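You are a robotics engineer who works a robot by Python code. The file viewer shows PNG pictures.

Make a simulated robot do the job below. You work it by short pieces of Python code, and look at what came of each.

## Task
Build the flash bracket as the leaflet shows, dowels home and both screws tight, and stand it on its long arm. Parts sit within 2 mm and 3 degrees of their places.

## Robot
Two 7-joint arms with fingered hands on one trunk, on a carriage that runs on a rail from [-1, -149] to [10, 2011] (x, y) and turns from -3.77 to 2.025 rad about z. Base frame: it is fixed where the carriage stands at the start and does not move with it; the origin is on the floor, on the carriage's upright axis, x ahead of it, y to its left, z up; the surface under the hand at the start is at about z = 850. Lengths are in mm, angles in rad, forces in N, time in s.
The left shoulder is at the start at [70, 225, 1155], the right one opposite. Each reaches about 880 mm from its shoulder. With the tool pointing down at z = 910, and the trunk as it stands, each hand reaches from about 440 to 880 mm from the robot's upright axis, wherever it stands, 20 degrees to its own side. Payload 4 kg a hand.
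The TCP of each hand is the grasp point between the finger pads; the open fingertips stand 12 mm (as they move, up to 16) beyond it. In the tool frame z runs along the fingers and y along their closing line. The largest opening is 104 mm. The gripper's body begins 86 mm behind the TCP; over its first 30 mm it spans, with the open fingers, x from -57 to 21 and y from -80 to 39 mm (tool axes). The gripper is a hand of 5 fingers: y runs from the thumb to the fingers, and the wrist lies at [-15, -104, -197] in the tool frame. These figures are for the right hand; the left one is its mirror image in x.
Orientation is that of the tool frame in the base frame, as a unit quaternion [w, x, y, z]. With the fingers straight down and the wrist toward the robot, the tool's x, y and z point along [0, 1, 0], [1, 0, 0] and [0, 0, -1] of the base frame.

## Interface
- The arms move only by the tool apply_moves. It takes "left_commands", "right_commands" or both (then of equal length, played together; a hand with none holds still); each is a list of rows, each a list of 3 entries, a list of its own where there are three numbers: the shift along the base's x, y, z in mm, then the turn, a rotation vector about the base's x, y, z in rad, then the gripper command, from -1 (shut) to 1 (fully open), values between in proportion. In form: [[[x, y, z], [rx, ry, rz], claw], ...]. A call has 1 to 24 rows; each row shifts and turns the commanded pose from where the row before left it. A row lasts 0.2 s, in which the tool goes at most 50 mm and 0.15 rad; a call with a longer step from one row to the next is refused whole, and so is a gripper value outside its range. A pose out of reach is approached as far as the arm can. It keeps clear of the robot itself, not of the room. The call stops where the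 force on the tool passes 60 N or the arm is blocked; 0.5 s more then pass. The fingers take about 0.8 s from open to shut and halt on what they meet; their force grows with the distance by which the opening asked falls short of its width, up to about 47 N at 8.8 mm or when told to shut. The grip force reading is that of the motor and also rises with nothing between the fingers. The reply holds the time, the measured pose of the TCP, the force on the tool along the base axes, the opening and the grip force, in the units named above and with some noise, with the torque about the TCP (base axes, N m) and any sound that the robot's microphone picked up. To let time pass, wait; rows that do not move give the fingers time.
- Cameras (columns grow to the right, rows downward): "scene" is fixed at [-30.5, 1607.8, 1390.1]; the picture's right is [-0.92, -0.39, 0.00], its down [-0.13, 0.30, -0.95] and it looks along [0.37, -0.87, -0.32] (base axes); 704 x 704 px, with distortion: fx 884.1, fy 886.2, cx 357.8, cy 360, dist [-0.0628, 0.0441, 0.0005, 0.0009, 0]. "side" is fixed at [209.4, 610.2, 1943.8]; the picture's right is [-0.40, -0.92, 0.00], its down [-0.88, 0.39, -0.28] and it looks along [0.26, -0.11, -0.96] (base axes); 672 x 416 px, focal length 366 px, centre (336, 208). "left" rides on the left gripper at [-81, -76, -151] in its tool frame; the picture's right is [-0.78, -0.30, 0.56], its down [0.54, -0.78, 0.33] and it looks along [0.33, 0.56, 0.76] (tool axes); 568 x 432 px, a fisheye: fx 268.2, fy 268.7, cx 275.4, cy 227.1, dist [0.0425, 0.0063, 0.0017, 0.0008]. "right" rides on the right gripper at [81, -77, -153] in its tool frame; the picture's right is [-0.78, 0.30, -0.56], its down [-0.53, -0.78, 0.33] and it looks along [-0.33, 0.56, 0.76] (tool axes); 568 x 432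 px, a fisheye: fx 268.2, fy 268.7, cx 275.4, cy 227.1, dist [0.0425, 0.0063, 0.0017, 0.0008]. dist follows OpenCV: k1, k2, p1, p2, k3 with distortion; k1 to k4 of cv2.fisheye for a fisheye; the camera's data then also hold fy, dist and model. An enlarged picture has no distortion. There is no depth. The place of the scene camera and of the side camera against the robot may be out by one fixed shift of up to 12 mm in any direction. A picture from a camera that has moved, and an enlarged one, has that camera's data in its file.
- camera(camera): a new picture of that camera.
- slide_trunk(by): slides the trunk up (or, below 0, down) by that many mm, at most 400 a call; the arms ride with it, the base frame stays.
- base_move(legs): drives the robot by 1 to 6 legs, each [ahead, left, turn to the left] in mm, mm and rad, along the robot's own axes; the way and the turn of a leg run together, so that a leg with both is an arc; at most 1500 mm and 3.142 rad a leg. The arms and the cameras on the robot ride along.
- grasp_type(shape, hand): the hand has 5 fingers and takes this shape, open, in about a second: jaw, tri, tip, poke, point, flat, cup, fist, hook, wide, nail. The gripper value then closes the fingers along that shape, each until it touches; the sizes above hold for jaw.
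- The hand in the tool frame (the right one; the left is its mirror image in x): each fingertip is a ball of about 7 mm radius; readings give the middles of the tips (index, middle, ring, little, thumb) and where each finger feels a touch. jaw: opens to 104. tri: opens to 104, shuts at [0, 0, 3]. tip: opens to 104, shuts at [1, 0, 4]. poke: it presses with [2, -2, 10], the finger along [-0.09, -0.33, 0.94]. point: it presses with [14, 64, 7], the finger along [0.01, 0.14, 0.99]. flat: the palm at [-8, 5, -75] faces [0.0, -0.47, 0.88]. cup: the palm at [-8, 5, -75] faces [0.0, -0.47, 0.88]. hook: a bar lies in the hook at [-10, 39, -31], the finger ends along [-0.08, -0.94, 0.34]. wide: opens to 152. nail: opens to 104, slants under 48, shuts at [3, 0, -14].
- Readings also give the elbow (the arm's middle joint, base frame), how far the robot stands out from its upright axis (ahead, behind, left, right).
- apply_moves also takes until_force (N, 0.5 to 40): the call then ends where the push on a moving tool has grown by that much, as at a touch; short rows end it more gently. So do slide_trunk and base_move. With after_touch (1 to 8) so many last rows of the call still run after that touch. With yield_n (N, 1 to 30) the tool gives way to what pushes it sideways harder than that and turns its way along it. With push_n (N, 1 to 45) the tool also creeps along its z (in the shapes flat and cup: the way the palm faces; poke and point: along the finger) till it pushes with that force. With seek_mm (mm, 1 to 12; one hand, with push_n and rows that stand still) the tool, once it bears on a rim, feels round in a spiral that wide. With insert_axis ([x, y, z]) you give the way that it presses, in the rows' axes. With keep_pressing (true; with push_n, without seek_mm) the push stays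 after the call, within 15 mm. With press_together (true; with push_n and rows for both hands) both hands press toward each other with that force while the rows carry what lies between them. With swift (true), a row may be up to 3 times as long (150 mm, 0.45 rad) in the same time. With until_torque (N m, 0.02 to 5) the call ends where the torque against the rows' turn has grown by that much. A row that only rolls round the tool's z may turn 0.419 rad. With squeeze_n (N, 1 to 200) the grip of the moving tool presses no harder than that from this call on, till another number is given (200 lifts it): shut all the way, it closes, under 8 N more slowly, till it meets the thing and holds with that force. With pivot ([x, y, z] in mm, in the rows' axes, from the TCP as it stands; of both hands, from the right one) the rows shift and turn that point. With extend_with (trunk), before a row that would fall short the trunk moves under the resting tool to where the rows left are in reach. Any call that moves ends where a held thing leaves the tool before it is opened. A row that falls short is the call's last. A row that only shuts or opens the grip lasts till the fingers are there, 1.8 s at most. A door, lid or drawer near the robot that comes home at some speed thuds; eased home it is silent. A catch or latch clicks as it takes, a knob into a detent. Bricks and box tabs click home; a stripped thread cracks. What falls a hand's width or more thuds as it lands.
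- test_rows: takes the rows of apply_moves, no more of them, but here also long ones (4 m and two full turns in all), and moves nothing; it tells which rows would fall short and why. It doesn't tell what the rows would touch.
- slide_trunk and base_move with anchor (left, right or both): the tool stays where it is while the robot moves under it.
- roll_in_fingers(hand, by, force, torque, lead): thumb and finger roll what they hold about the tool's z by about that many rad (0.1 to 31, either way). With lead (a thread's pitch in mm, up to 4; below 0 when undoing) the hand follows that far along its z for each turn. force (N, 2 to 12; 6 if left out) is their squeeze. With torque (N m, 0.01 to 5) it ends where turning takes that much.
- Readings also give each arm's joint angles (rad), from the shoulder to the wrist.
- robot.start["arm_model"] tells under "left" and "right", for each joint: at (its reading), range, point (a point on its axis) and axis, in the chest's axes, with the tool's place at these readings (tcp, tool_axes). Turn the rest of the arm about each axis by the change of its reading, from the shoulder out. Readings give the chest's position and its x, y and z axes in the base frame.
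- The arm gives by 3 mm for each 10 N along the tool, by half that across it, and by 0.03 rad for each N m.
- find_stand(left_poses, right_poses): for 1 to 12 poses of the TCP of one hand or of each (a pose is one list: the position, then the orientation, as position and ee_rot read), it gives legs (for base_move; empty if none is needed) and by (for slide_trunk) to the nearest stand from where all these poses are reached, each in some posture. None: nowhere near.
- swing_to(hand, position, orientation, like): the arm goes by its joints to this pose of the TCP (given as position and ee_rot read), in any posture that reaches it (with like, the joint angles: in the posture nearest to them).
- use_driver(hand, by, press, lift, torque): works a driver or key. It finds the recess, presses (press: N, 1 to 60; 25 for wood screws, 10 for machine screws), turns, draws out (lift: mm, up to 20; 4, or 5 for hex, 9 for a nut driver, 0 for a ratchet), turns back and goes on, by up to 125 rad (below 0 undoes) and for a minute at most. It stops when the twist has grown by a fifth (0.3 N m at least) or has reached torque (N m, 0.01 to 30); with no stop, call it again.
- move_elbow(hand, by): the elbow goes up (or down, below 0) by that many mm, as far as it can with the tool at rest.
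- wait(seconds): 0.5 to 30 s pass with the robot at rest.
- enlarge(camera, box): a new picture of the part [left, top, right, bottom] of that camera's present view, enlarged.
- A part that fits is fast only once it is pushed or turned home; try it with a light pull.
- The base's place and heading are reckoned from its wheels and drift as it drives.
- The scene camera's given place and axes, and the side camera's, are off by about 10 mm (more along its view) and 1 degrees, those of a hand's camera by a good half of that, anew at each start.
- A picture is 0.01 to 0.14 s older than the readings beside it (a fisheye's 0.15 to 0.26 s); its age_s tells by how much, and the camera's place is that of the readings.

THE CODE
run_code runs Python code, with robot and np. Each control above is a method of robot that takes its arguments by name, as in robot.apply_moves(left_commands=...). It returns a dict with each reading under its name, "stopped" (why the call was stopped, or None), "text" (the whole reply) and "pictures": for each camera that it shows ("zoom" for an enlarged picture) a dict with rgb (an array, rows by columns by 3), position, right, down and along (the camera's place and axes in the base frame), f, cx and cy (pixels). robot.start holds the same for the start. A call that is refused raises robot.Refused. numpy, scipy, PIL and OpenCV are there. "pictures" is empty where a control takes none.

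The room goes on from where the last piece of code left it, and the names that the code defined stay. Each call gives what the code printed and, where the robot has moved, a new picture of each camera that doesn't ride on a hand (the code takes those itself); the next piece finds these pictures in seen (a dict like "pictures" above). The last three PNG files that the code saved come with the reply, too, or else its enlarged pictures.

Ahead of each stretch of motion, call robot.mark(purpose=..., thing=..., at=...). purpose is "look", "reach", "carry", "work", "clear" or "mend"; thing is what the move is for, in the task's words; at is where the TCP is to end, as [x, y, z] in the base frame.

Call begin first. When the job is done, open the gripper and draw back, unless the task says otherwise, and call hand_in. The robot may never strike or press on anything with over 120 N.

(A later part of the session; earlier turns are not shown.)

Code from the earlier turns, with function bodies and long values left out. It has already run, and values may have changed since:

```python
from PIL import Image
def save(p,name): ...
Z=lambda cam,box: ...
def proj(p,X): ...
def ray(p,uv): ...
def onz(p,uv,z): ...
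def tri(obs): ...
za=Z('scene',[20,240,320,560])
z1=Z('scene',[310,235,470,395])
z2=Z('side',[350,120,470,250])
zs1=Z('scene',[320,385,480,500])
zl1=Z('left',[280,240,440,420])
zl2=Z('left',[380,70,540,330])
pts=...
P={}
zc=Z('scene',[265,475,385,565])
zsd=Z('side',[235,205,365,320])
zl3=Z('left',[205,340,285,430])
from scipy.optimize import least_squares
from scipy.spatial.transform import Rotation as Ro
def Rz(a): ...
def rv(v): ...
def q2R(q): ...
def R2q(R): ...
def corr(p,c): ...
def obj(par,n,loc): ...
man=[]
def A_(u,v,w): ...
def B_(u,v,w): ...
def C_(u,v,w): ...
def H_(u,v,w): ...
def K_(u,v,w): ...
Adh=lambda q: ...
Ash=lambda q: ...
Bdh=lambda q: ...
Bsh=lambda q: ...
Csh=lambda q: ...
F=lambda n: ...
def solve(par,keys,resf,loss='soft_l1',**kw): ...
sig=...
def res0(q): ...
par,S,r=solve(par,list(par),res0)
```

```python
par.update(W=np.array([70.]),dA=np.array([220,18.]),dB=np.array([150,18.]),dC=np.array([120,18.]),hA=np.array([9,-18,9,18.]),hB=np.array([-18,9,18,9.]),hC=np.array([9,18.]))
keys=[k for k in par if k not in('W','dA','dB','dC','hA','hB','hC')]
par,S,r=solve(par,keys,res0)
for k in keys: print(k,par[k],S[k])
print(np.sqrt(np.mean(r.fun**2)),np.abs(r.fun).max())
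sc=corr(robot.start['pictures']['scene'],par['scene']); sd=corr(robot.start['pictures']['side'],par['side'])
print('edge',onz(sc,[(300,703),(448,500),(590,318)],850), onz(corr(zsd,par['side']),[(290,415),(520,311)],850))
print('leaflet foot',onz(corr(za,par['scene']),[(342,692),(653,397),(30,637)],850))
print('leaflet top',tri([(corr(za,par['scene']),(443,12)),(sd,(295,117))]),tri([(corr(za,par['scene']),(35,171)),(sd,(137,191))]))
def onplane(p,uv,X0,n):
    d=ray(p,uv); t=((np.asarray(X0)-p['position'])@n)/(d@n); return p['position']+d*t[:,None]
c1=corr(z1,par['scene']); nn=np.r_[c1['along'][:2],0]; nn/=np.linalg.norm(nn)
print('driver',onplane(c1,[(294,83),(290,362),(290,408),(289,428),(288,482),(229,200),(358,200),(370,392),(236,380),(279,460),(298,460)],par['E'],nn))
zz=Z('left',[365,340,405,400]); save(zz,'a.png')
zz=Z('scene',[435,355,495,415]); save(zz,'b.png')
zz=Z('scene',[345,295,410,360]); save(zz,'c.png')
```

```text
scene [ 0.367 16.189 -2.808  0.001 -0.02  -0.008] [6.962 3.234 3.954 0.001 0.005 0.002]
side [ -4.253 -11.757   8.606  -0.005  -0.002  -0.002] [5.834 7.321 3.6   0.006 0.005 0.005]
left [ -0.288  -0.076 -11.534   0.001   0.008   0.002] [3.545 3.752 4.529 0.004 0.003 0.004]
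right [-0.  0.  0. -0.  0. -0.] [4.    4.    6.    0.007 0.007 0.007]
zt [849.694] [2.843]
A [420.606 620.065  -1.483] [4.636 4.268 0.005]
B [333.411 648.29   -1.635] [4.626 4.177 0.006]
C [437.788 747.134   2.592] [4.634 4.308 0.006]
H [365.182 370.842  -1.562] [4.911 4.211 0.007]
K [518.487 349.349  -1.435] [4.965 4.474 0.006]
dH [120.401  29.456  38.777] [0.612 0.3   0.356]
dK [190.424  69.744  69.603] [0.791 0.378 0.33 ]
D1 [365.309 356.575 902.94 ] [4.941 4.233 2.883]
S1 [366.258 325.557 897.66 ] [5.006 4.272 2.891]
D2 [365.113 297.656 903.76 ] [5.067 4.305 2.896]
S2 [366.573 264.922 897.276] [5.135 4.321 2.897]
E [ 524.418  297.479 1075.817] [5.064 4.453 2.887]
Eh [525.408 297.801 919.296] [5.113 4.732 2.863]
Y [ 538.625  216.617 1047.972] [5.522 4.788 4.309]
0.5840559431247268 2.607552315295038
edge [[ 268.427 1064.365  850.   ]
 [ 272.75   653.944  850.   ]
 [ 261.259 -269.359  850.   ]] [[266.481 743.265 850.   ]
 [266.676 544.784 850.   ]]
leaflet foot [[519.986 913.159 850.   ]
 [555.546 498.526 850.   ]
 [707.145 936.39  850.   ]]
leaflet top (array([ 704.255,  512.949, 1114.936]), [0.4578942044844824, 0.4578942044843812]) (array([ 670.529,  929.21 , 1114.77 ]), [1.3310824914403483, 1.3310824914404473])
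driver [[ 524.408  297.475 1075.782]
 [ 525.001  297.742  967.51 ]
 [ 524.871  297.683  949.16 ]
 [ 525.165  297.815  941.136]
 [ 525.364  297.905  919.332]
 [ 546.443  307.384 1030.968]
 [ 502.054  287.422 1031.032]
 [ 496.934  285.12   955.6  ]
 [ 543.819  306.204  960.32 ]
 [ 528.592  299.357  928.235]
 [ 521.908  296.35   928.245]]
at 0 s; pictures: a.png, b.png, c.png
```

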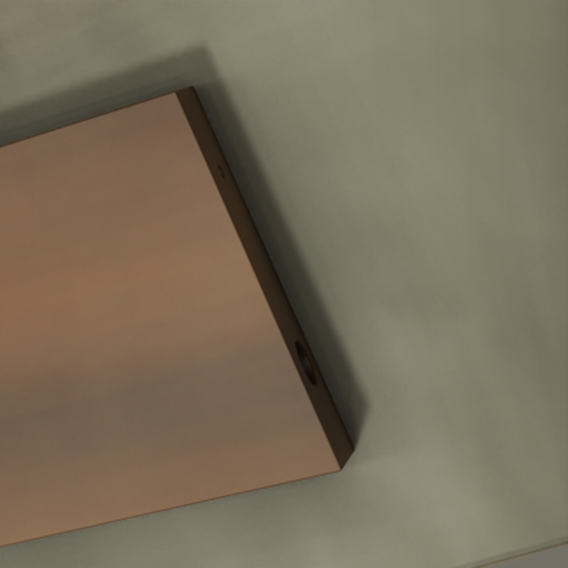

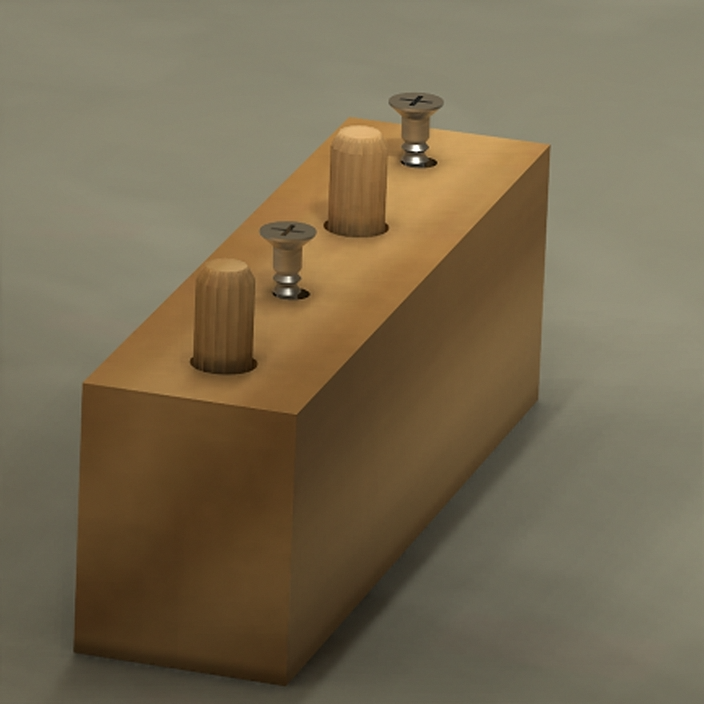

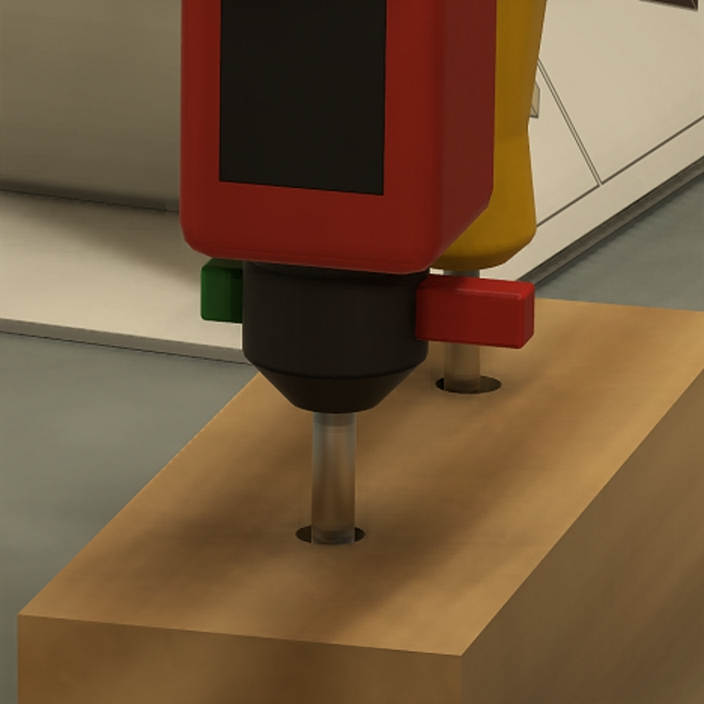

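```python
AM=robot.start['arm_model']
def rot(ax,a):
    x,y,z=ax;c,s=np.cos(a),np.sin(a);C=1-c
    return np.array([[c+x*x*C,x*y*C-z*s,x*z*C+y*s],[y*x*C+z*s,c+y*y*C,y*z*C-x*s],[z*x*C-y*s,z*y*C+x*s,c+z*z*C]])
MD={h:dict(at=np.array(AM[h]['at']),P=np.array(AM[h]['point'],float),A=np.array([np.array(a)/np.linalg.norm(a) for a in AM[h]['axis']]),tcp=np.array(AM[h]['tcp'],float),R=Ro.from_matrix(np.array(AM[h]['tool_axes']).T).as_matrix(),rng=np.array(AM[h]['range'])) for h in('left','right')}
def fk(h,q):
    m=MD[h];R=np.eye(3);t=np.zeros(3);Ps=[];As=[]
    for i in range(7):
        Ps.append(R@m['P'][i]+t);As.append(R@m['A'][i])
        Ri=rot(m['A'][i],q[i]-m['at'][i]); t=t+R@(m['P'][i]-Ri@m['P'][i]); R=R@Ri
    return R@m['tcp']+t,R@m['R'],np.array(Ps),np.array(As)
def ik(h,q,p,R,it=25,null=0.15):
    m=MD[h];q=q.copy();lo,hi=m['rng'].T
    for k in range(it):
        p0,R0,Ps,As=fk(h,q)
        e=np.r_[(p-p0)/300,Ro.from_matrix(R@R0.T).as_rotvec()]
        J=np.vstack([np.cross(As,p0-Ps).T/300,As.T])
        Jp=J.T@np.linalg.inv(J@J.T+1e-4*np.eye(6))
        g=(np.exp(-(q-lo)/0.25)-np.exp(-(hi-q)/0.25))*2
        g=g+np.r_[np.cross(As[:3],Ps[3]-Ps[:3])@np.array([0,(1 if h=='left' else -1)*0.7,-0.5])/600,0,0,0,0]
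        dq=Jp@e+(np.eye(7)-Jp@J)@g*(null if k<it-3 else 0)
        dq*=min(1,0.3/np.abs(dq).max()); q=np.clip(q+dq,lo,hi)
    return q,np.linalg.norm(e)*300
def down(hd): # z down, tool y heading hd
    y=np.array([np.cos(hd),np.sin(hd),0]);z=np.array([0,0,-1.]);return np.c_[np.cross(y,z),y,z]
def horiz(hd,flip=False): # left hand: z heading hd, camera up unless flip
    z=np.array([np.cos(hd),np.sin(hd),0]);x=np.array([0,0,1. if flip else -1.]);return np.c_[x,np.cross(z,x),z]
def follow(h,q,poses,stand,verbose=True):
    y0,hd,dz=stand; Rb=Rz(hd); o=np.array([0,y0,1155+dz]); worst=9;out=[]
    for nm,p,R in poses:
        p=Rb.T@(np.array(p,float)-o);R=Rb.T@R
        p0,R0,_,_=fk(h,q); w=Ro.from_matrix(R@R0.T).as_rotvec(); n=int(max(np.linalg.norm(p-p0)/80,np.linalg.norm(w)/0.3))+1;mg=9;em=0
        for i in range(1,n+1):
            q,e=ik(h,q,p0+(p-p0)*i/n,rv(w*i/n)@R0,it=8 if i<n else 14); em=max(em,e)
            mg=min(mg,np.min(np.r_[q-MD[h]['rng'][:,0],MD[h]['rng'][:,1]-q]))
        _,_,Ps,_=fk(h,q); worst=min(worst,mg)
        if verbose: print('%-7s'%nm,np.round(q,2),'marg %.2f err %.1f'%(mg,em),'elb',np.round(Rb@Ps[3]+o),'wr(chest)',np.round(Ps[5]))
    return worst
d2=np.radians
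def leftseq(psi,phi,pf,pu,sgn):
    R2=horiz(-1.483); s=[('D1',(365,357,905),down(d2(0))),('Adh',(403,610,890),down(d2(0))),('B',(328,570,863),down(-0.064)),('Bup',(380,600,1000),R2),('BonA',(421,611,945),R2)]
    for k in (1,2,3,4):
        hd=-1.483+(psi+1.483)*k/4; s.append(('fl%d'%k,np.array([421,611,1000])+(np.r_[pf,1000]-[421,611,1000])*k/4,horiz(hd)@Rz(sgn*np.pi*k/4)))
    s.append(('flip',np.r_[pf,923],horiz(psi,True)))
    for k in (3,2,1,0):
        s.append(('bk%d'%k,np.r_[pu,1000],horiz(phi+(psi-phi)*k/4)@Rz(sgn*np.pi*k/4)))
    s+=[('upr',np.r_[pu,945],horiz(phi)),('D2',(365,298,905),down(d2(-30))),('Btop',np.r_[pu,1040],down(d2(-30))),('C',(422,757,863),down(d2(58.5))),('ConB',np.r_[pu,1030],down(phi-np.pi/2))]
    return s
qL=np.array(robot.start['left_joint angles']);qR=np.array(robot.start['right_joint angles'])
for sgn in (1,-1):
    print('sgn',sgn); follow('left',qL,leftseq(d2(0),d2(0),(340,580),(320,580),sgn),(150,0.6,0))
```

```text
sgn 1
D1      [-1.15  2.57  1.07  2.25  0.84 -0.97  1.62] marg 0.00 err 126.5 elb [  60.  670. 1266.] wr(chest) [367. 102. -15.]
Adh     [-1.13  2.49  0.73  1.77  1.4  -0.39  0.66] marg 0.02 err 0.0 elb [  35.  682. 1261.] wr(chest) [515. 223. -68.]
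B       [-1.09  2.38  0.63  2.05  0.91 -0.39  1.04] marg 0.05 err 0.0 elb [  -5.  693. 1259.] wr(chest) [435. 238. -95.]
Bup     [-1.15  2.52  0.41  1.31  0.96  1.32  2.28] marg 0.00 err 88.8 elb [  39.  683. 1252.] wr(chest) [587. 380. -95.]
BonA    [-1.15  2.57  0.41  1.13  1.04  1.39  2.25] marg 0.00 err 200.3 elb [  54.  676. 1256.] wr(chest) [621. 395. -57.]
fl1     [-1.15  2.57  0.36  1.37  1.44  1.62  1.31] marg 0.00 err 160.1 elb [  54.  677. 1256.] wr(chest) [ 578.  357. -111.]
fl2     [-1.15  2.57  0.36  1.42  1.4   1.86  0.4 ] marg 0.00 err 174.3 elb [  54.  677. 1255.] wr(chest) [ 568.  348. -119.]
fl3     [-1.15  2.45  0.35  1.55  1.15  1.66 -0.45] marg 0.00 err 95.0 elb [  19.  691. 1246.] wr(chest) [ 525.  368. -147.]
fl4     [-1.02  2.15  0.36  1.96  0.97  0.88 -1.14] marg 0.04 err 0.0 elb [ -85.  705. 1239.] wr(chest) [ 420.  360. -140.]
flip    [-1.15  2.33  0.28  1.84  1.14  1.09 -1.36] marg 0.00 err 46.6 elb [ -20.  703. 1234.] wr(chest) [ 434.  360. -189.]
bk3     [-1.15  2.28  0.27  1.93  1.33  1.48 -0.85] marg 0.00 err 39.3 elb [ -36.  706. 1229.] wr(chest) [ 405.  355. -196.]
bk2     [-1.15  2.43  0.28  2.04  1.73  1.9  -0.45] marg 0.00 err 133.2 elb [  11.  694. 1244.] wr(chest) [ 392.  298. -187.]
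bk1     [-1.15  2.51  0.38  2.25  2.2   2.01  0.1 ] marg 0.00 err 157.4 elb [  36.  685. 1251.] wr(chest) [ 348.  233. -163.]
bk0     [-1.15  2.52  0.47  2.42  2.77  1.87  0.79] marg 0.00 err 96.1 elb [  41.  682. 1253.] wr(chest) [ 302.  200. -136.]
upr     [-1.15  2.57  0.41  2.35  2.71  2.    0.88] marg 0.00 err 183.7 elb [  54.  676. 1256.] wr(chest) [ 319.  207. -151.]
D2      [-0.79  2.57  0.58  2.28  2.86  0.39 -0.65] marg 0.00 err 240.5 elb [  12.  644. 1348.] wr(chest) [378. 177. -18.]
Btop    [-0.83  2.22  0.87  1.9   2.24 -0.77 -0.48] marg 0.14 err 0.0 elb [ -76.  686. 1293.] wr(chest) [475. 275.  82.]
C       [-1.15  2.57  0.7   1.43  1.21 -0.79  1.61] marg 0.00 err 76.9 elb [  58.  673. 1260.] wr(chest) [591. 264. -47.]
ConB    [-1.09  2.44  1.04  1.48  2.61 -1.41 -1.62] marg 0.05 err 0.0 elb [  17.  684. 1271.] wr(chest) [578. 252.  72.]
sgn -1
D1      [-1.15  2.57  1.07  2.25  0.84 -0.97  1.62] marg 0.00 err 126.5 elb [  60.  670. 1266.] wr(chest) [367. 102. -15.]
Adh     [-1.13  2.49  0.73  1.77  1.4  -0.39  0.66] marg 0.02 err 0.0 elb [  35.  682. 1261.] wr(chest) [515. 223. -68.]
B       [-1.09  2.38  0.63  2.05  0.91 -0.39  1.04] marg 0.05 err 0.0 elb [  -5.  693. 1259.] wr(chest) [435. 238. -95.]
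Bup     [-1.15  2.52  0.41  1.31  0.96  1.32  2.28] marg 0.00 err 88.8 elb [  39.  683. 1252.] wr(chest) [587. 380. -95.]
BonA    [-1.15  2.57  0.41  1.13  1.04  1.39  2.25] marg 0.00 err 200.3 elb [  54.  676. 1256.] wr(chest) [621. 395. -57.]
fl1     [-0.98  2.56  0.22  1.6   0.94  0.82  3.  ] marg 0.00 err 7.8 elb [  33.  667. 1298.] wr(chest) [531. 355. -92.]
fl2     [-0.79  2.57 -0.13  1.83  1.17  0.87  3.  ] marg 0.00 err 197.8 elb [   3.  651. 1341.] wr(chest) [451. 412. -88.]
fl3     [-0.79  2.57 -0.22  1.96  1.27  1.04  3.  ] marg 0.00 err 389.5 elb [   1.  652. 1340.] wr(chest) [ 405.  414. -112.]
fl4     [-1.    2.57 -0.1   2.05  1.42  1.36  3.  ] marg 0.00 err 530.8 elb [  31.  670. 1293.] wr(chest) [ 373.  367. -175.]
flip    [-1.15  2.57  0.01  1.92  1.44  1.37  3.  ] marg 0.00 err 531.9 elb [  48.  680. 1253.] wr(chest) [ 395.  359. -214.]
bk3     [-0.69  2.55 -0.11  2.22  1.46  0.77  3.  ] marg 0.00 err 359.9 elb [ -16.  642. 1360.] wr(chest) [365. 340. -90.]
bk2     [-0.61  2.47  0.12  2.41  2.77  0.47  2.43] marg 0.09 err 0.0 elb [ -49.  644. 1363.] wr(chest) [336. 273. -51.]
bk1     [-1.02  2.34  0.5   2.51  2.86  1.27  1.29] marg 0.00 err 100.4 elb [ -25.  693. 1268.] wr(chest) [294. 218. -93.]
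bk0     [-1.15  2.52  0.47  2.42  2.77  1.87  0.79] marg 0.00 err 91.1 elb [  41.  682. 1253.] wr(chest) [ 302.  200. -136.]
upr     [-1.15  2.57  0.41  2.35  2.71  2.    0.88] marg 0.00 err 183.7 elb [  54.  676. 1256.] wr(chest) [ 319.  207. -151.]
D2      [-0.79  2.57  0.58  2.28  2.86  0.39 -0.65] marg 0.00 err 240.5 elb [  12.  644. 1348.] wr(chest) [378. 177. -18.]
Btop    [-0.83  2.22  0.87  1.9   2.24 -0.77 -0.48] marg 0.14 err 0.0 elb [ -76.  686. 1293.] wr(chest) [475. 275.  82.]
C       [-1.15  2.57  0.7   1.43  1.21 -0.79  1.61] marg 0.00 err 76.9 elb [  58.  673. 1260.] wr(chest) [591. 264. -47.]
ConB    [-1.09  2.44  1.04  1.48  2.61 -1.41 -1.62] marg 0.05 err 0.0 elb [  17.  684. 1271.] wr(chest) [578. 252.  72.]
at 0 s; pictures: none, as the robot has not moved
```

```python
def sub1(w,u,v):
    u=u-w*(u@w)[...,None]; v=v-w*(v@w)[...,None]; return np.arctan2(np.cross(u,v)@w,(u*v).sum(-1))
def rotv(w,a): return Ro.from_rotvec(np.outer(a,w)).as_matrix()
def dec3(w1,w2,w3,R):
    v=R@w3; c=w1@w2; al=(c*(w2@w3)-v@w1)/(c*c-1); be=(c*(v@w1)-w2@w3)/(c*c-1); x=np.cross(w1,w2)
    g=np.sqrt(np.maximum(0,(1-al**2-be**2-2*al*be*c)/(x@x))); out=[]
    for s in(1,-1):
        z=al[:,None]*w1+be[:,None]*w2+s*g[:,None]*x
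        a2=sub1(w2,np.tile(w3,(len(z),1)),z);a1=sub1(w1,z,v)
        M=np.swapaxes(rotv(w1,a1)@rotv(w2,a2),1,2)@R; t=np.cross(w3,w2)
        out.append(np.c_[a1,a2,sub1(w3,np.tile(t,(len(z),1)),M@t)])
    return out
def allik(h,p,R,ns=72):
    m=MD[h];A=m['A'];Pn=m['P'];Sx=Pn[1];W0=Pn[5];Rt=R@m['R'].T;W=p+Rt@(W0-m['tcp']);d=np.linalg.norm(W-Sx)
    if 'tab' not in m:
        qq=np.linspace(0.3,m['rng'][3,1],300); ww=Pn[3]+rotv(A[3],qq-m['at'][3])@(W0-Pn[3]); m['tab']=(qq,np.linalg.norm(ww-Sx,axis=1))
    qq,dd=m['tab']
    if d>dd.max() or d<dd.min(): return np.zeros((0,7)),np.zeros((0,3))
    q4=np.interp(-d,-dd,qq);R4=rot(A[3],q4-m['at'][3]);u=Pn[3]+R4@(W0-Pn[3])-Sx;u/=np.linalg.norm(u);v=(W-Sx)/d
    x=np.cross(u,v);R0=rot(x/np.linalg.norm(x),np.arccos(np.clip(u@v,-1,1)))
    Rs=rotv(v,np.linspace(0,2*np.pi,ns,endpoint=False))@R0;E=Sx+Rs@(Pn[3]-Sx)
    Rw=np.swapaxes(Rs@R4,1,2)@Rt;Q=[];EE=[]
    for s in dec3(A[0],A[1],A[2],Rs):
        for w in dec3(A[4],A[5],A[6],Rw):
            q=np.c_[s,np.full(ns,q4-m['at'][3]),w]+m['at'];mid=m['rng'].mean(1);q=(q-mid+np.pi)%(2*np.pi)-np.pi+mid;Q.append(q);EE.append(E)
    Q=np.vstack(Q);EE=np.vstack(EE);ok=np.all((Q>m['rng'][:,0])&(Q<m['rng'][:,1]),1)
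    return Q[ok],EE[ok]
def plan(h,q0,poses,stand,verbose=True,free_start=False):
    y0,hd,dz=stand; Rb=Rz(hd); o=np.array([0,y0,1155+dz]); m=MD[h]; sg=1 if h=='left' else -1
    p0,R0,_,_=fk(h,q0); Qp=q0[None];cost=np.zeros(1);hist=[]
    for nm,p,R in poses:
        p=Rb.T@(np.array(p,float)-o);R=Rb.T@R;w=Ro.from_matrix(R@R0.T).as_rotvec();n=int(max(np.linalg.norm(p-p0)/90,np.linalg.norm(w)/0.35))+1
        for i in range(1,n+1):
            Q,E=allik(h,p0+(p-p0)*i/n,rv(w*i/n)@R0); Eb=E@Rb.T+o
            ok=(np.hypot(E[:,0],E[:,1])>260)&(E[:,1]*sg>130)&((Eb[:,2]>980)|(Eb[:,0]<180));Q=Q[ok];Eb=Eb[ok]
            if len(Q)==0:
                if verbose: print('no ik',nm,i,n)
                return 1e3
            mg=np.minimum(Q-m['rng'][:,0],m['rng'][:,1]-Q)
            D=((Q[:,None]-Qp[None])**2).sum(2)+cost[None];b=D.argmin(1);cost=D.min(1)+np.exp(-mg/0.15).sum(1);Qp=Q;hist.append((nm if i==n else None,Q,Eb,b,mg.min(1)))
        p0,R0=p,R
    j=cost.argmin();tot=cost[j];rows=[]
    for nm,Q,Eb,b,mg in hist[::-1]: rows.append((nm,Q[j],Eb[j],mg[j]));j=b[j]
    if verbose:
        qp=q0;mx=0;mm=9
        for nm,q,e,mg in rows[::-1]:
            mx=max(mx,np.abs(q-qp).max());qp=q;mm=min(mm,mg)
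            if nm: print('%-7s'%nm,np.round(q,2),'step %.2f marg %.2f'%(mx,mm),np.round(e));mx=0;mm=9
    return tot
import time;t0=time.time()
print(plan('left',qL,leftseq(d2(0),d2(0),(340,580),(320,580),1),(150,0.6,0)),time.time()-t0)
for y0 in (50,150,250,350):
    print(y0,[[round(plan('left',qL,leftseq(d2(0),d2(0),(340,580),(320,580),1),(y0,hd,dz),False),1) for dz in (0,120)] for hd in (0.3,0.6,0.9,1.2)])
```

```text
D1      [ 1.05  0.4  -1.26  2.2   0.67 -1.57  0.97] step 0.44 marg 0.07 [  98.  629. 1001.]
Adh     [ 0.96  0.74 -0.95  1.77  1.02 -1.19  0.25] step 0.25 marg 0.39 [  -9.  680. 1015.]
B       [ 0.73  0.88 -0.84  2.05  0.96 -1.18  0.28] step 0.28 marg 0.46 [-78. 675. 994.]
Bup     [ 0.61  0.5  -0.22  1.28  2.07 -1.4   0.26] step 0.34 marg 0.61 [ -3. 613. 921.]
BonA    [ 0.72  0.4  -0.28  0.95  2.05 -1.45  0.05] step 0.33 marg 0.56 [ 43. 606. 931.]
fl1     [ 0.47  0.31 -0.03  1.28  2.27 -1.23 -0.62] step 0.26 marg 0.59 [  9. 553. 875.]
fl2     [ 0.41  0.19  0.13  1.32  2.32 -1.42 -1.46] step 0.30 marg 0.54 [ 19. 516. 858.]
fl3     [ 0.34  0.26  0.14  1.52  2.21 -1.47 -2.15] step 0.23 marg 0.53 [-15. 523. 853.]
fl4     [ 0.18  0.37  0.16  1.96  1.79 -1.31 -2.51] step 0.16 marg 0.49 [-79. 523. 848.]
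flip    [ 0.08  0.33  0.14  1.84  1.81 -1.31 -2.75] step 0.24 marg 0.25 [-96. 495. 837.]
bk3     [ 0.01  0.26  0.21  1.93  2.14 -1.08 -2.22] step 0.21 marg 0.42 [-102.  463.  828.]
bk2     [-0.14  0.11  0.15  2.    2.35 -0.7  -1.88] step 0.17 marg 0.51 [-114.  393.  818.]
bk1     [-0.26  0.15 -0.06  2.19  0.42  0.09  0.6 ] step 1.80 marg 0.32 [-151.  378.  824.]
bk0     [-0.2   0.21 -0.21  2.41 -0.46 -0.7   2.11] step 1.36 marg 0.11 [-146.  406.  824.]
upr     [-0.3   0.12 -0.16  2.28 -0.53 -0.46  2.12] step 0.23 marg 0.23 [-157.  359.  826.]
D2      [ 0.92  0.29 -1.13  2.13  0.84 -1.46  0.41] step 0.38 marg 0.15 [108. 592. 961.]
Btop    [ 1.17  0.88 -0.78  1.9   1.61 -1.46 -0.2 ] step 0.22 marg 0.35 [ -35.  706. 1079.]
C       [ 1.09  0.64 -1.09  1.41  0.6  -1.37  1.1 ] step 0.28 marg 0.62 [  35.  676. 1033.]
ConB    [ 1.53  0.75 -1.3   1.48  2.17 -1.69 -1.33] step 0.38 marg 0.31 [  24.  703. 1151.]
28.1224031469994 0.4827439785003662
50 [[np.float64(21.4), 1000.0], [1000.0, 1000.0], [1000.0, 1000.0], [1000.0, 1000.0]]
150 [[1000.0, np.float64(25.6)], [np.float64(28.1), 1000.0], [1000.0, 1000.0], [1000.0, 1000.0]]
250 [[1000.0, 1000.0], [1000.0, 1000.0], [1000.0, 1000.0], [1000.0, 1000.0]]
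350 [[1000.0, 1000.0], [1000.0, 1000.0], [1000.0, 1000.0], [1000.0, 1000.0]]
at 0 s; pictures: none, as the robot has not moved
```

```python
def rightseq(pf,pu,h1=97.8,h2=60):
    return [('over',(524,297,1130),down(d2(h1))),('E',(524,297,1030),down(d2(h1))),('Eup',(524,297,1120),down(d2(h1))),('S1',(366,326,1065),down(d2(h2))),('S1up',(366,326,1230),down(d2(h2))),('scr',np.r_[pf,1230],down(d2(h2))),('scr',np.r_[pf,1180],down(d2(h2))),('S2',(366,265,1065),down(d2(h2))),('scr2',np.r_[pu,1250],down(d2(h2)))]
res=[];t0=time.time()
for y0 in (-100,0,100):
  for hd in (0.2,0.5,0.8):
    for dz in (0,100):
      cr=plan('right',qR,rightseq((340,560),(330,560)),(y0,hd,dz),False)
      cl=[round(float(plan('left',qL,leftseq(d2(ps),d2(ph),(340,560),(340,560),1),(y0,hd,dz),False)),1) for ps,ph in ((-15,-30),(-15,0),(15,20))]
      print(y0,hd,dz,round(cr,1),cl)
print(time.time()-t0)
```

```text
-100 0.2 0 1000.0 [1000.0, 1000.0, 1000.0]
-100 0.2 100 1000.0 [1000.0, 1000.0, 1000.0]
-100 0.5 0 1000.0 [1000.0, 1000.0, 1000.0]
-100 0.5 100 1000.0 [1000.0, 1000.0, 1000.0]
-100 0.8 0 1000.0 [1000.0, 1000.0, 1000.0]
-100 0.8 100 1000.0 [1000.0, 1000.0, 1000.0]
0 0.2 0 1000.0 [1000.0, 1000.0, 1000.0]
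0 0.2 100 1000.0 [1000.0, 1000.0, 1000.0]
0 0.5 0 1000.0 [1000.0, 1000.0, 1000.0]
0 0.5 100 1000.0 [1000.0, 1000.0, 1000.0]
0 0.8 0 1000.0 [1000.0, 1000.0, 1000.0]
0 0.8 100 27.2 [1000.0, 1000.0, 1000.0]
100 0.2 0 1000.0 [23.0, 1000.0, 1000.0]
100 0.2 100 1000.0 [21.3, 20.6, 20.9]
100 0.5 0 1000.0 [16.3, 22.8, 30.2]
100 0.5 100 27.9 [1000.0, 1000.0, 1000.0]
100 0.8 0 1000.0 [1000.0, 1000.0, 1000.0]
100 0.8 100 1000.0 [1000.0, 1000.0, 1000.0]
10.398256540298462
at 0 s; pictures: none, as the robot has not moved
```

```python
def feas(h,p,R,stand):
    y0,hd,dz=stand; Rb=Rz(hd); o=np.array([0,y0,1155+dz]); m=MD[h]; sg=1 if h=='left' else -1
    Q,E=allik(h,Rb.T@(np.array(p,float)-o),Rb.T@R,48); Eb=E@Rb.T+o
    ok=(np.hypot(E[:,0],E[:,1])>260)&(E[:,1]*sg>130)&((Eb[:,2]>980)|(Eb[:,0]<180));Q=Q[ok]
    if len(Q)==0: return -1
    return np.minimum(Q-m['rng'][:,0],m['rng'][:,1]-Q).min(1).max()
print(MD['left']['tab'][1][[0,-1]])
LS=leftseq(d2(-15),d2(-30),(340,560),(340,560),1);RS=rightseq((340,560),(330,560))
for y0 in (50,120,190,260):
  for hd in (0.3,0.5,0.7,0.9):
    for dz in (0,100):
        f=[(round(float(feas('left',p,R,(y0,hd,dz))),2),'L'+n) for n,p,R in LS]+[(round(float(feas('right',p,R,(y0,hd,dz))),2),'R'+n) for n,p,R in RS]
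        print(y0,hd,dz,sorted(f)[:4])
```

```text
[658.601 242.719]
50 0.3 0 [(-1.0, 'Rscr'), (-1.0, 'Rscr'), (-1.0, 'Rscr2'), (0.12, 'LD1')]
50 0.3 100 [(-1.0, 'LBonA'), (-1.0, 'Rscr'), (-1.0, 'Rscr'), (-1.0, 'Rscr2')]
50 0.5 0 [(-1.0, 'LBonA'), (-1.0, 'Rscr'), (-1.0, 'Rscr'), (-1.0, 'Rscr2')]
50 0.5 100 [(-1.0, 'LBonA'), (-1.0, 'Lfl1'), (-1.0, 'Lfl2'), (-1.0, 'Rscr')]
50 0.7 0 [(-1.0, 'LBonA'), (0.1, 'LConB'), (0.18, 'RS2'), (0.2, 'Rscr2')]
50 0.7 100 [(-1.0, 'LBonA'), (-1.0, 'LBup'), (-1.0, 'Lfl1'), (-1.0, 'Lfl2')]
50 0.9 0 [(-1.0, 'LBonA'), (-1.0, 'LBup'), (-1.0, 'LConB'), (-1.0, 'Lfl1')]
50 0.9 100 [(-1.0, 'LBonA'), (-1.0, 'LBup'), (-1.0, 'LC'), (-1.0, 'LConB')]
120 0.3 0 [(-1.0, 'Rscr'), (-1.0, 'Rscr'), (-1.0, 'Rscr2'), (0.08, 'LD1')]
120 0.3 100 [(-1.0, 'Rscr'), (-1.0, 'Rscr'), (-1.0, 'Rscr2'), (0.2, 'LD1')]
120 0.5 0 [(0.14, 'RS2'), (0.19, 'Rscr2'), (0.21, 'Rscr'), (0.23, 'LD1')]
120 0.5 100 [(0.07, 'RS2'), (0.24, 'RS1'), (0.25, 'Rscr2'), (0.26, 'Rscr')]
120 0.7 0 [(-1.0, 'RS2'), (0.15, 'RS1'), (0.26, 'LConB'), (0.38, 'Lbk0')]
120 0.7 100 [(-1.0, 'LBonA'), (-1.0, 'RS2'), (0.08, 'RS1'), (0.23, 'Lfl2')]
120 0.9 0 [(-1.0, 'LBonA'), (-1.0, 'RS2'), (0.01, 'RS1'), (0.12, 'LConB')]
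120 0.9 100 [(-1.0, 'LBonA'), (-1.0, 'LBup'), (-1.0, 'Lfl1'), (-1.0, 'Lfl2')]
190 0.3 0 [(0.03, 'Lbk0'), (0.09, 'LD1'), (0.12, 'RS2'), (0.16, 'Lupr')]
190 0.3 100 [(0.05, 'RS2'), (0.2, 'RS1'), (0.21, 'LD1'), (0.23, 'Rscr2')]
190 0.5 0 [(-1.0, 'RS2'), (0.12, 'Lbk0'), (0.12, 'RS1'), (0.24, 'LD1')]
190 0.5 100 [(-1.0, 'RS2'), (0.04, 'RS1'), (0.22, 'RS1up'), (0.35, 'LD1')]
190 0.7 0 [(-1.0, 'RS1'), (-1.0, 'RS2'), (0.24, 'Lbk0'), (0.34, 'RS1up')]
190 0.7 100 [(-1.0, 'RS1'), (-1.0, 'RS2'), (0.09, 'RS1up'), (0.46, 'Lbk0')]
190 0.9 0 [(-1.0, 'RS1'), (-1.0, 'RS2'), (0.25, 'RS1up'), (0.3, 'LConB')]
190 0.9 100 [(-1.0, 'LBonA'), (-1.0, 'RS1'), (-1.0, 'RS1up'), (-1.0, 'RS2')]
260 0.3 0 [(-1.0, 'Lbk0'), (0.0, 'RS2'), (0.06, 'LB'), (0.07, 'Lupr')]
260 0.3 100 [(-1.0, 'RS2'), (0.03, 'RS1'), (0.15, 'LBtop'), (0.2, 'Lbk0')]
260 0.5 0 [(-1.0, 'RS1'), (-1.0, 'RS2'), (0.02, 'Lbk0'), (0.15, 'Lupr')]
260 0.5 100 [(-1.0, 'RS1'), (-1.0, 'RS2'), (0.08, 'RS1up'), (0.28, 'Lbk0')]
260 0.7 0 [(-1.0, 'RS1'), (-1.0, 'RS2'), (0.14, 'Lbk0'), (0.24, 'RS1up')]
260 0.7 100 [(-1.0, 'RS1'), (-1.0, 'RS1up'), (-1.0, 'RS2'), (0.38, 'Lbk0')]
260 0.9 0 [(-1.0, 'RS1'), (-1.0, 'RS2'), (0.18, 'RS1up'), (0.19, 'LD2')]
260 0.9 100 [(-1.0, 'RS1'), (-1.0, 'RS1up'), (-1.0, 'RS2'), (0.24, 'LD2')]
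at 0 s; pictures: none, as the robot has not moved
```

```python
ps=[robot.camera(camera='left') for i in range(6)]
print(ps[0].keys(),ps[0]['text'])
print(np.array([np.r_[p['pictures']['left']['position'],p['pictures']['left']['along']*100] for p in ps]))
for hh in ((60,20),(60,0),(45,45)):
    RS=[('D1',(365,357,901),down(d2(hh[0]))),('Adh',(403,610,890),down(d2(60))),('Btop',(403,610,1030),down(d2(70)))]+rightseq((340,520),(330,520),97.8,hh[1])
    RS=[(n,p,down(d2(55)) if n.startswith('scr') else R) for n,p,R in RS]
    print(hh,[ (n,round(float(feas('right',p,R,(120,0.55,30))),2)) for n,p,R in RS])
def leftseq2(*a): 
    s=leftseq(*a); return s[2:]
for ps_,ph in ((-15,-30),(-15,-10),(0,0)):
    print(ps_,ph,plan('left',qL,leftseq2(d2(ps_),d2(ph),(340,520),(350,520),1),(120,0.55,30),ph==-30))
zz=Z('scene',[320,165,440,260]); save(zz,'a.png')
```

```text
dict_keys(['stopped', 'text', 'taken', 'pictures']) taken
[[ 354.    395.9  1294.9    55.51   33.46  -76.16]
 [ 354.    395.9  1294.9    55.51   33.46  -76.16]
 [ 354.    395.9  1294.9    55.51   33.46  -76.16]
 [ 354.    395.9  1294.9    55.51   33.46  -76.16]
 [ 354.    395.9  1294.9    55.51   33.46  -76.16]
 [ 354.    395.9  1294.9    55.51   33.46  -76.16]]
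(60, 20) [('D1', 0.33), ('Adh', 0.24), ('Btop', 0.28), ('over', 0.8), ('E', 0.72), ('Eup', 0.79), ('S1', 0.31), ('S1up', 0.43), ('scr', 0.4), ('scr', 0.41), ('S2', 0.12), ('scr2', 0.38)]
(60, 0) [('D1', 0.33), ('Adh', 0.24), ('Btop', 0.28), ('over', 0.8), ('E', 0.72), ('Eup', 0.79), ('S1', 0.42), ('S1up', 0.35), ('scr', 0.4), ('scr', 0.41), ('S2', 0.22), ('scr2', 0.38)]
(45, 45) [('D1', 0.34), ('Adh', 0.24), ('Btop', 0.28), ('over', 0.8), ('E', 0.72), ('Eup', 0.79), ('S1', 0.24), ('S1up', 0.51), ('scr', 0.4), ('scr', 0.41), ('S2', 0.06), ('scr2', 0.38)]
B       [ 0.41  0.77 -0.45  1.99  0.9  -1.27  0.03] step 0.26 marg 0.36 [-80. 606. 963.]
Bup     [ 0.6   0.55 -0.19  1.14  2.12 -1.46  0.14] step 0.36 marg 0.55 [  6. 592. 956.]
BonA    [ 0.76  0.44 -0.27  0.75  2.07 -1.54 -0.08] step 0.39 marg 0.47 [ 63. 587. 974.]
fl1     [ 0.49  0.35 -0.01  1.12  2.32 -1.37 -0.69] step 0.23 marg 0.54 [ 24. 537. 913.]
fl2     [ 0.44  0.28  0.07  1.15  2.44 -1.56 -1.51] step 0.28 marg 0.43 [ 27. 511. 898.]
fl3     [ 0.37  0.35  0.06  1.37  2.34 -1.63 -2.22] step 0.24 marg 0.38 [ -6. 517. 894.]
fl4     [ 0.19  0.41  0.14  1.83  1.95 -1.5  -2.66] step 0.18 marg 0.34 [-64. 506. 883.]
flip    [ 0.13  0.3   0.18  1.68  1.86 -1.6  -2.86] step 0.20 marg 0.15 [-61. 469. 866.]
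bk3     [ 0.15  0.23  0.2   1.68  2.19 -1.42 -2.21] step 0.24 marg 0.36 [-41. 454. 862.]
bk2     [ 0.01  0.09  0.23  1.75  2.27 -1.11 -1.65] step 0.23 marg 0.49 [-55. 390. 847.]
bk1     [-0.16  0.09  0.14  1.99  2.07 -0.6  -0.83] step 0.34 marg 0.48 [-104.  360.  848.]
bk0     [-0.17  0.12  0.13  2.23  0.97 -0.67  0.88] step 0.69 marg 0.28 [-113.  365.  849.]
upr     [-0.24  0.18  0.07  2.1   1.16 -0.49  0.67] step 0.22 marg 0.41 [-142.  370.  856.]
D2      [ 0.75  0.38 -1.    2.15  0.79 -1.46  0.27] step 0.26 marg 0.31 [ 77. 562. 957.]
Btop    [ 1.09  0.85 -0.78  1.94  1.5  -1.42 -0.13] step 0.25 marg 0.36 [  -4.  671. 1089.]
C       [ 1.04  0.71 -1.08  1.35  0.6  -1.27  1.08] step 0.27 marg 0.60 [  35.  650. 1058.]
ConB    [ 1.67  0.6  -1.6   1.36  2.27 -1.79 -1.8 ] step 0.42 marg 0.22 [  98.  650. 1213.]
-15 -30 12.895834681881611
-15 -10 20.84276731375893
0 0 26.28878837048768
at 0 s; pictures: a.png
```

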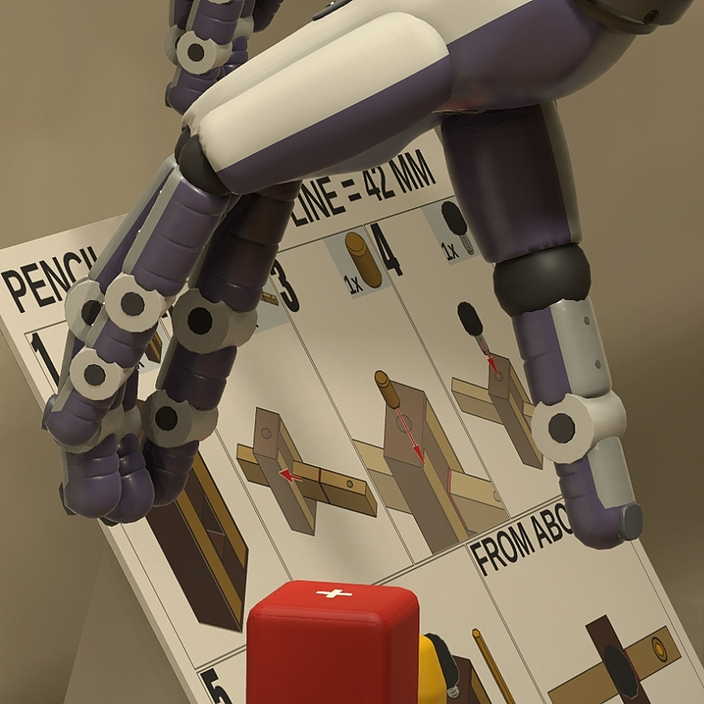

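```python
ST={}
def show(r,hs=('left','right')):
    ST.update({k:v for k,v in r.items() if k not in('pictures','text')})
    print('t',r.get('t'),'stopped:',r.get('stopped'))
    for h in hs:
        if h+'_position' in r:
            R=q2R(r[h+'_ee_rot'])
            print(h,np.array(r[h+'_position']),'y',R[:,1],'z',R[:,2],'F',r[h+'_force'],'T',r[h+'_ft_torque'],'w',r[h+'_width'],'g',r[h+'_gripper_force'],'q',r[h+'_joint angles'],'elb',r[h+'_elbow'])
    skip=('left_position','left_ee','left_force','left_ft','left_width','left_gripper','left_shape','left_fingertips','left_joint','left_elbow','trunk travel','stands out','chest','t:','robot x')
    skip=skip+tuple(s.replace('left_','right_') for s in skip)
    ex=[l for l in r['text'].split('\n') if not l.startswith(skip)]
    if ex: print(' | '.join(ex))
robot.mark(purpose='reach',thing='first dowel',at=[365,357,901])
r=robot.base_move(legs=[[0,120,0],[0,0,0.55]]); print(r['text']); show(r)
R1=robot.camera(camera='right')['pictures']['right'];L1=robot.camera(camera='left')['pictures']['left']
Image.fromarray(np.hstack([L1['rgb'],R1['rgb']])).resize((1704,648),Image.LANCZOS).save('a.png')
```

```text
t: 3.0
left_position: [110.0, 753.3, 1144.2]
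left_ee_rot: [0.0, 0.484, 0.875, 0.001]
left_force: [-0.8, -0.1, 0.2]
left_ft_torque: [-0.03, -0.01, 0.02]
left_width: 103.7
left_gripper_force: 0.0
left_shape: jaw
left_fingertips: [[-5.7, 57.3, 2.5], [11.2, 58.8, 4.2], [27.9, 60.0, 0.0], [42.7, 57.4, -18.9], [-0.2, -58.7, 2.1]]
left_joint angles: [0.169, 1.47, 0.534, 1.913, 1.504, -1.653, 0.29]
left_elbow: [-222.2, 645.4, 1132.5]
right_position: [523.0, 465.6, 1181.7]
right_ee_rot: [0.0, 0.483, 0.876, 0.0]
right_force: [0.2, 0.2, 0.1]
right_ft_torque: [-0.02, 0.01, 0.01]
right_width: 103.6
right_gripper_force: 0.1
right_shape: jaw
right_fingertips: [[5.8, 57.6, 2.6], [-11.3, 59.8, 3.9], [-29.0, 59.4, 0.0], [-43.2, 56.4, -19.7], [-0.5, -58.8, 1.7]]
right_joint angles: [1.883, 0.183, -1.342, 1.29, -1.932, 1.632, -2.084]
right_elbow: [474.6, 100.1, 1263.8]
trunk travel left (down, up): [-650.0, 290.0]
robot x, y, heading: [-0.0, 116.0, 0.561]
stands out: [1242.0, 369.0, 1849.0, 479.0]
chest position: [1.9, 119.2, 1155.5]
chest axes: [[0.8459, 0.5334, -0.0001], [-0.5334, 0.8459, 0.0005], [0.0004, -0.0004, 1.0]]
t 3.0 stopped: None
left [ 110.   753.3 1144.2] y [0.847 0.531 0.002] z [ 0.001  0.002 -1.   ] F [-0.8, -0.1, 0.2] T [-0.03, -0.01, 0.02] w 103.7 g 0.0 q [0.169, 1.47, 0.534, 1.913, 1.504, -1.653, 0.29] elb [-222.2, 645.4, 1132.5]
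right [ 523.   465.6 1181.7] y [0.846 0.534 0.   ] z [ 0.  0. -1.] F [0.2, 0.2, 0.1] T [-0.02, 0.01, 0.01] w 103.6 g 0.1 q [1.883, 0.183, -1.342, 1.29, -1.932, 1.632, -2.084] elb [474.6, 100.1, 1263.8]
at 3 s; pictures: scene, side, a.png
```

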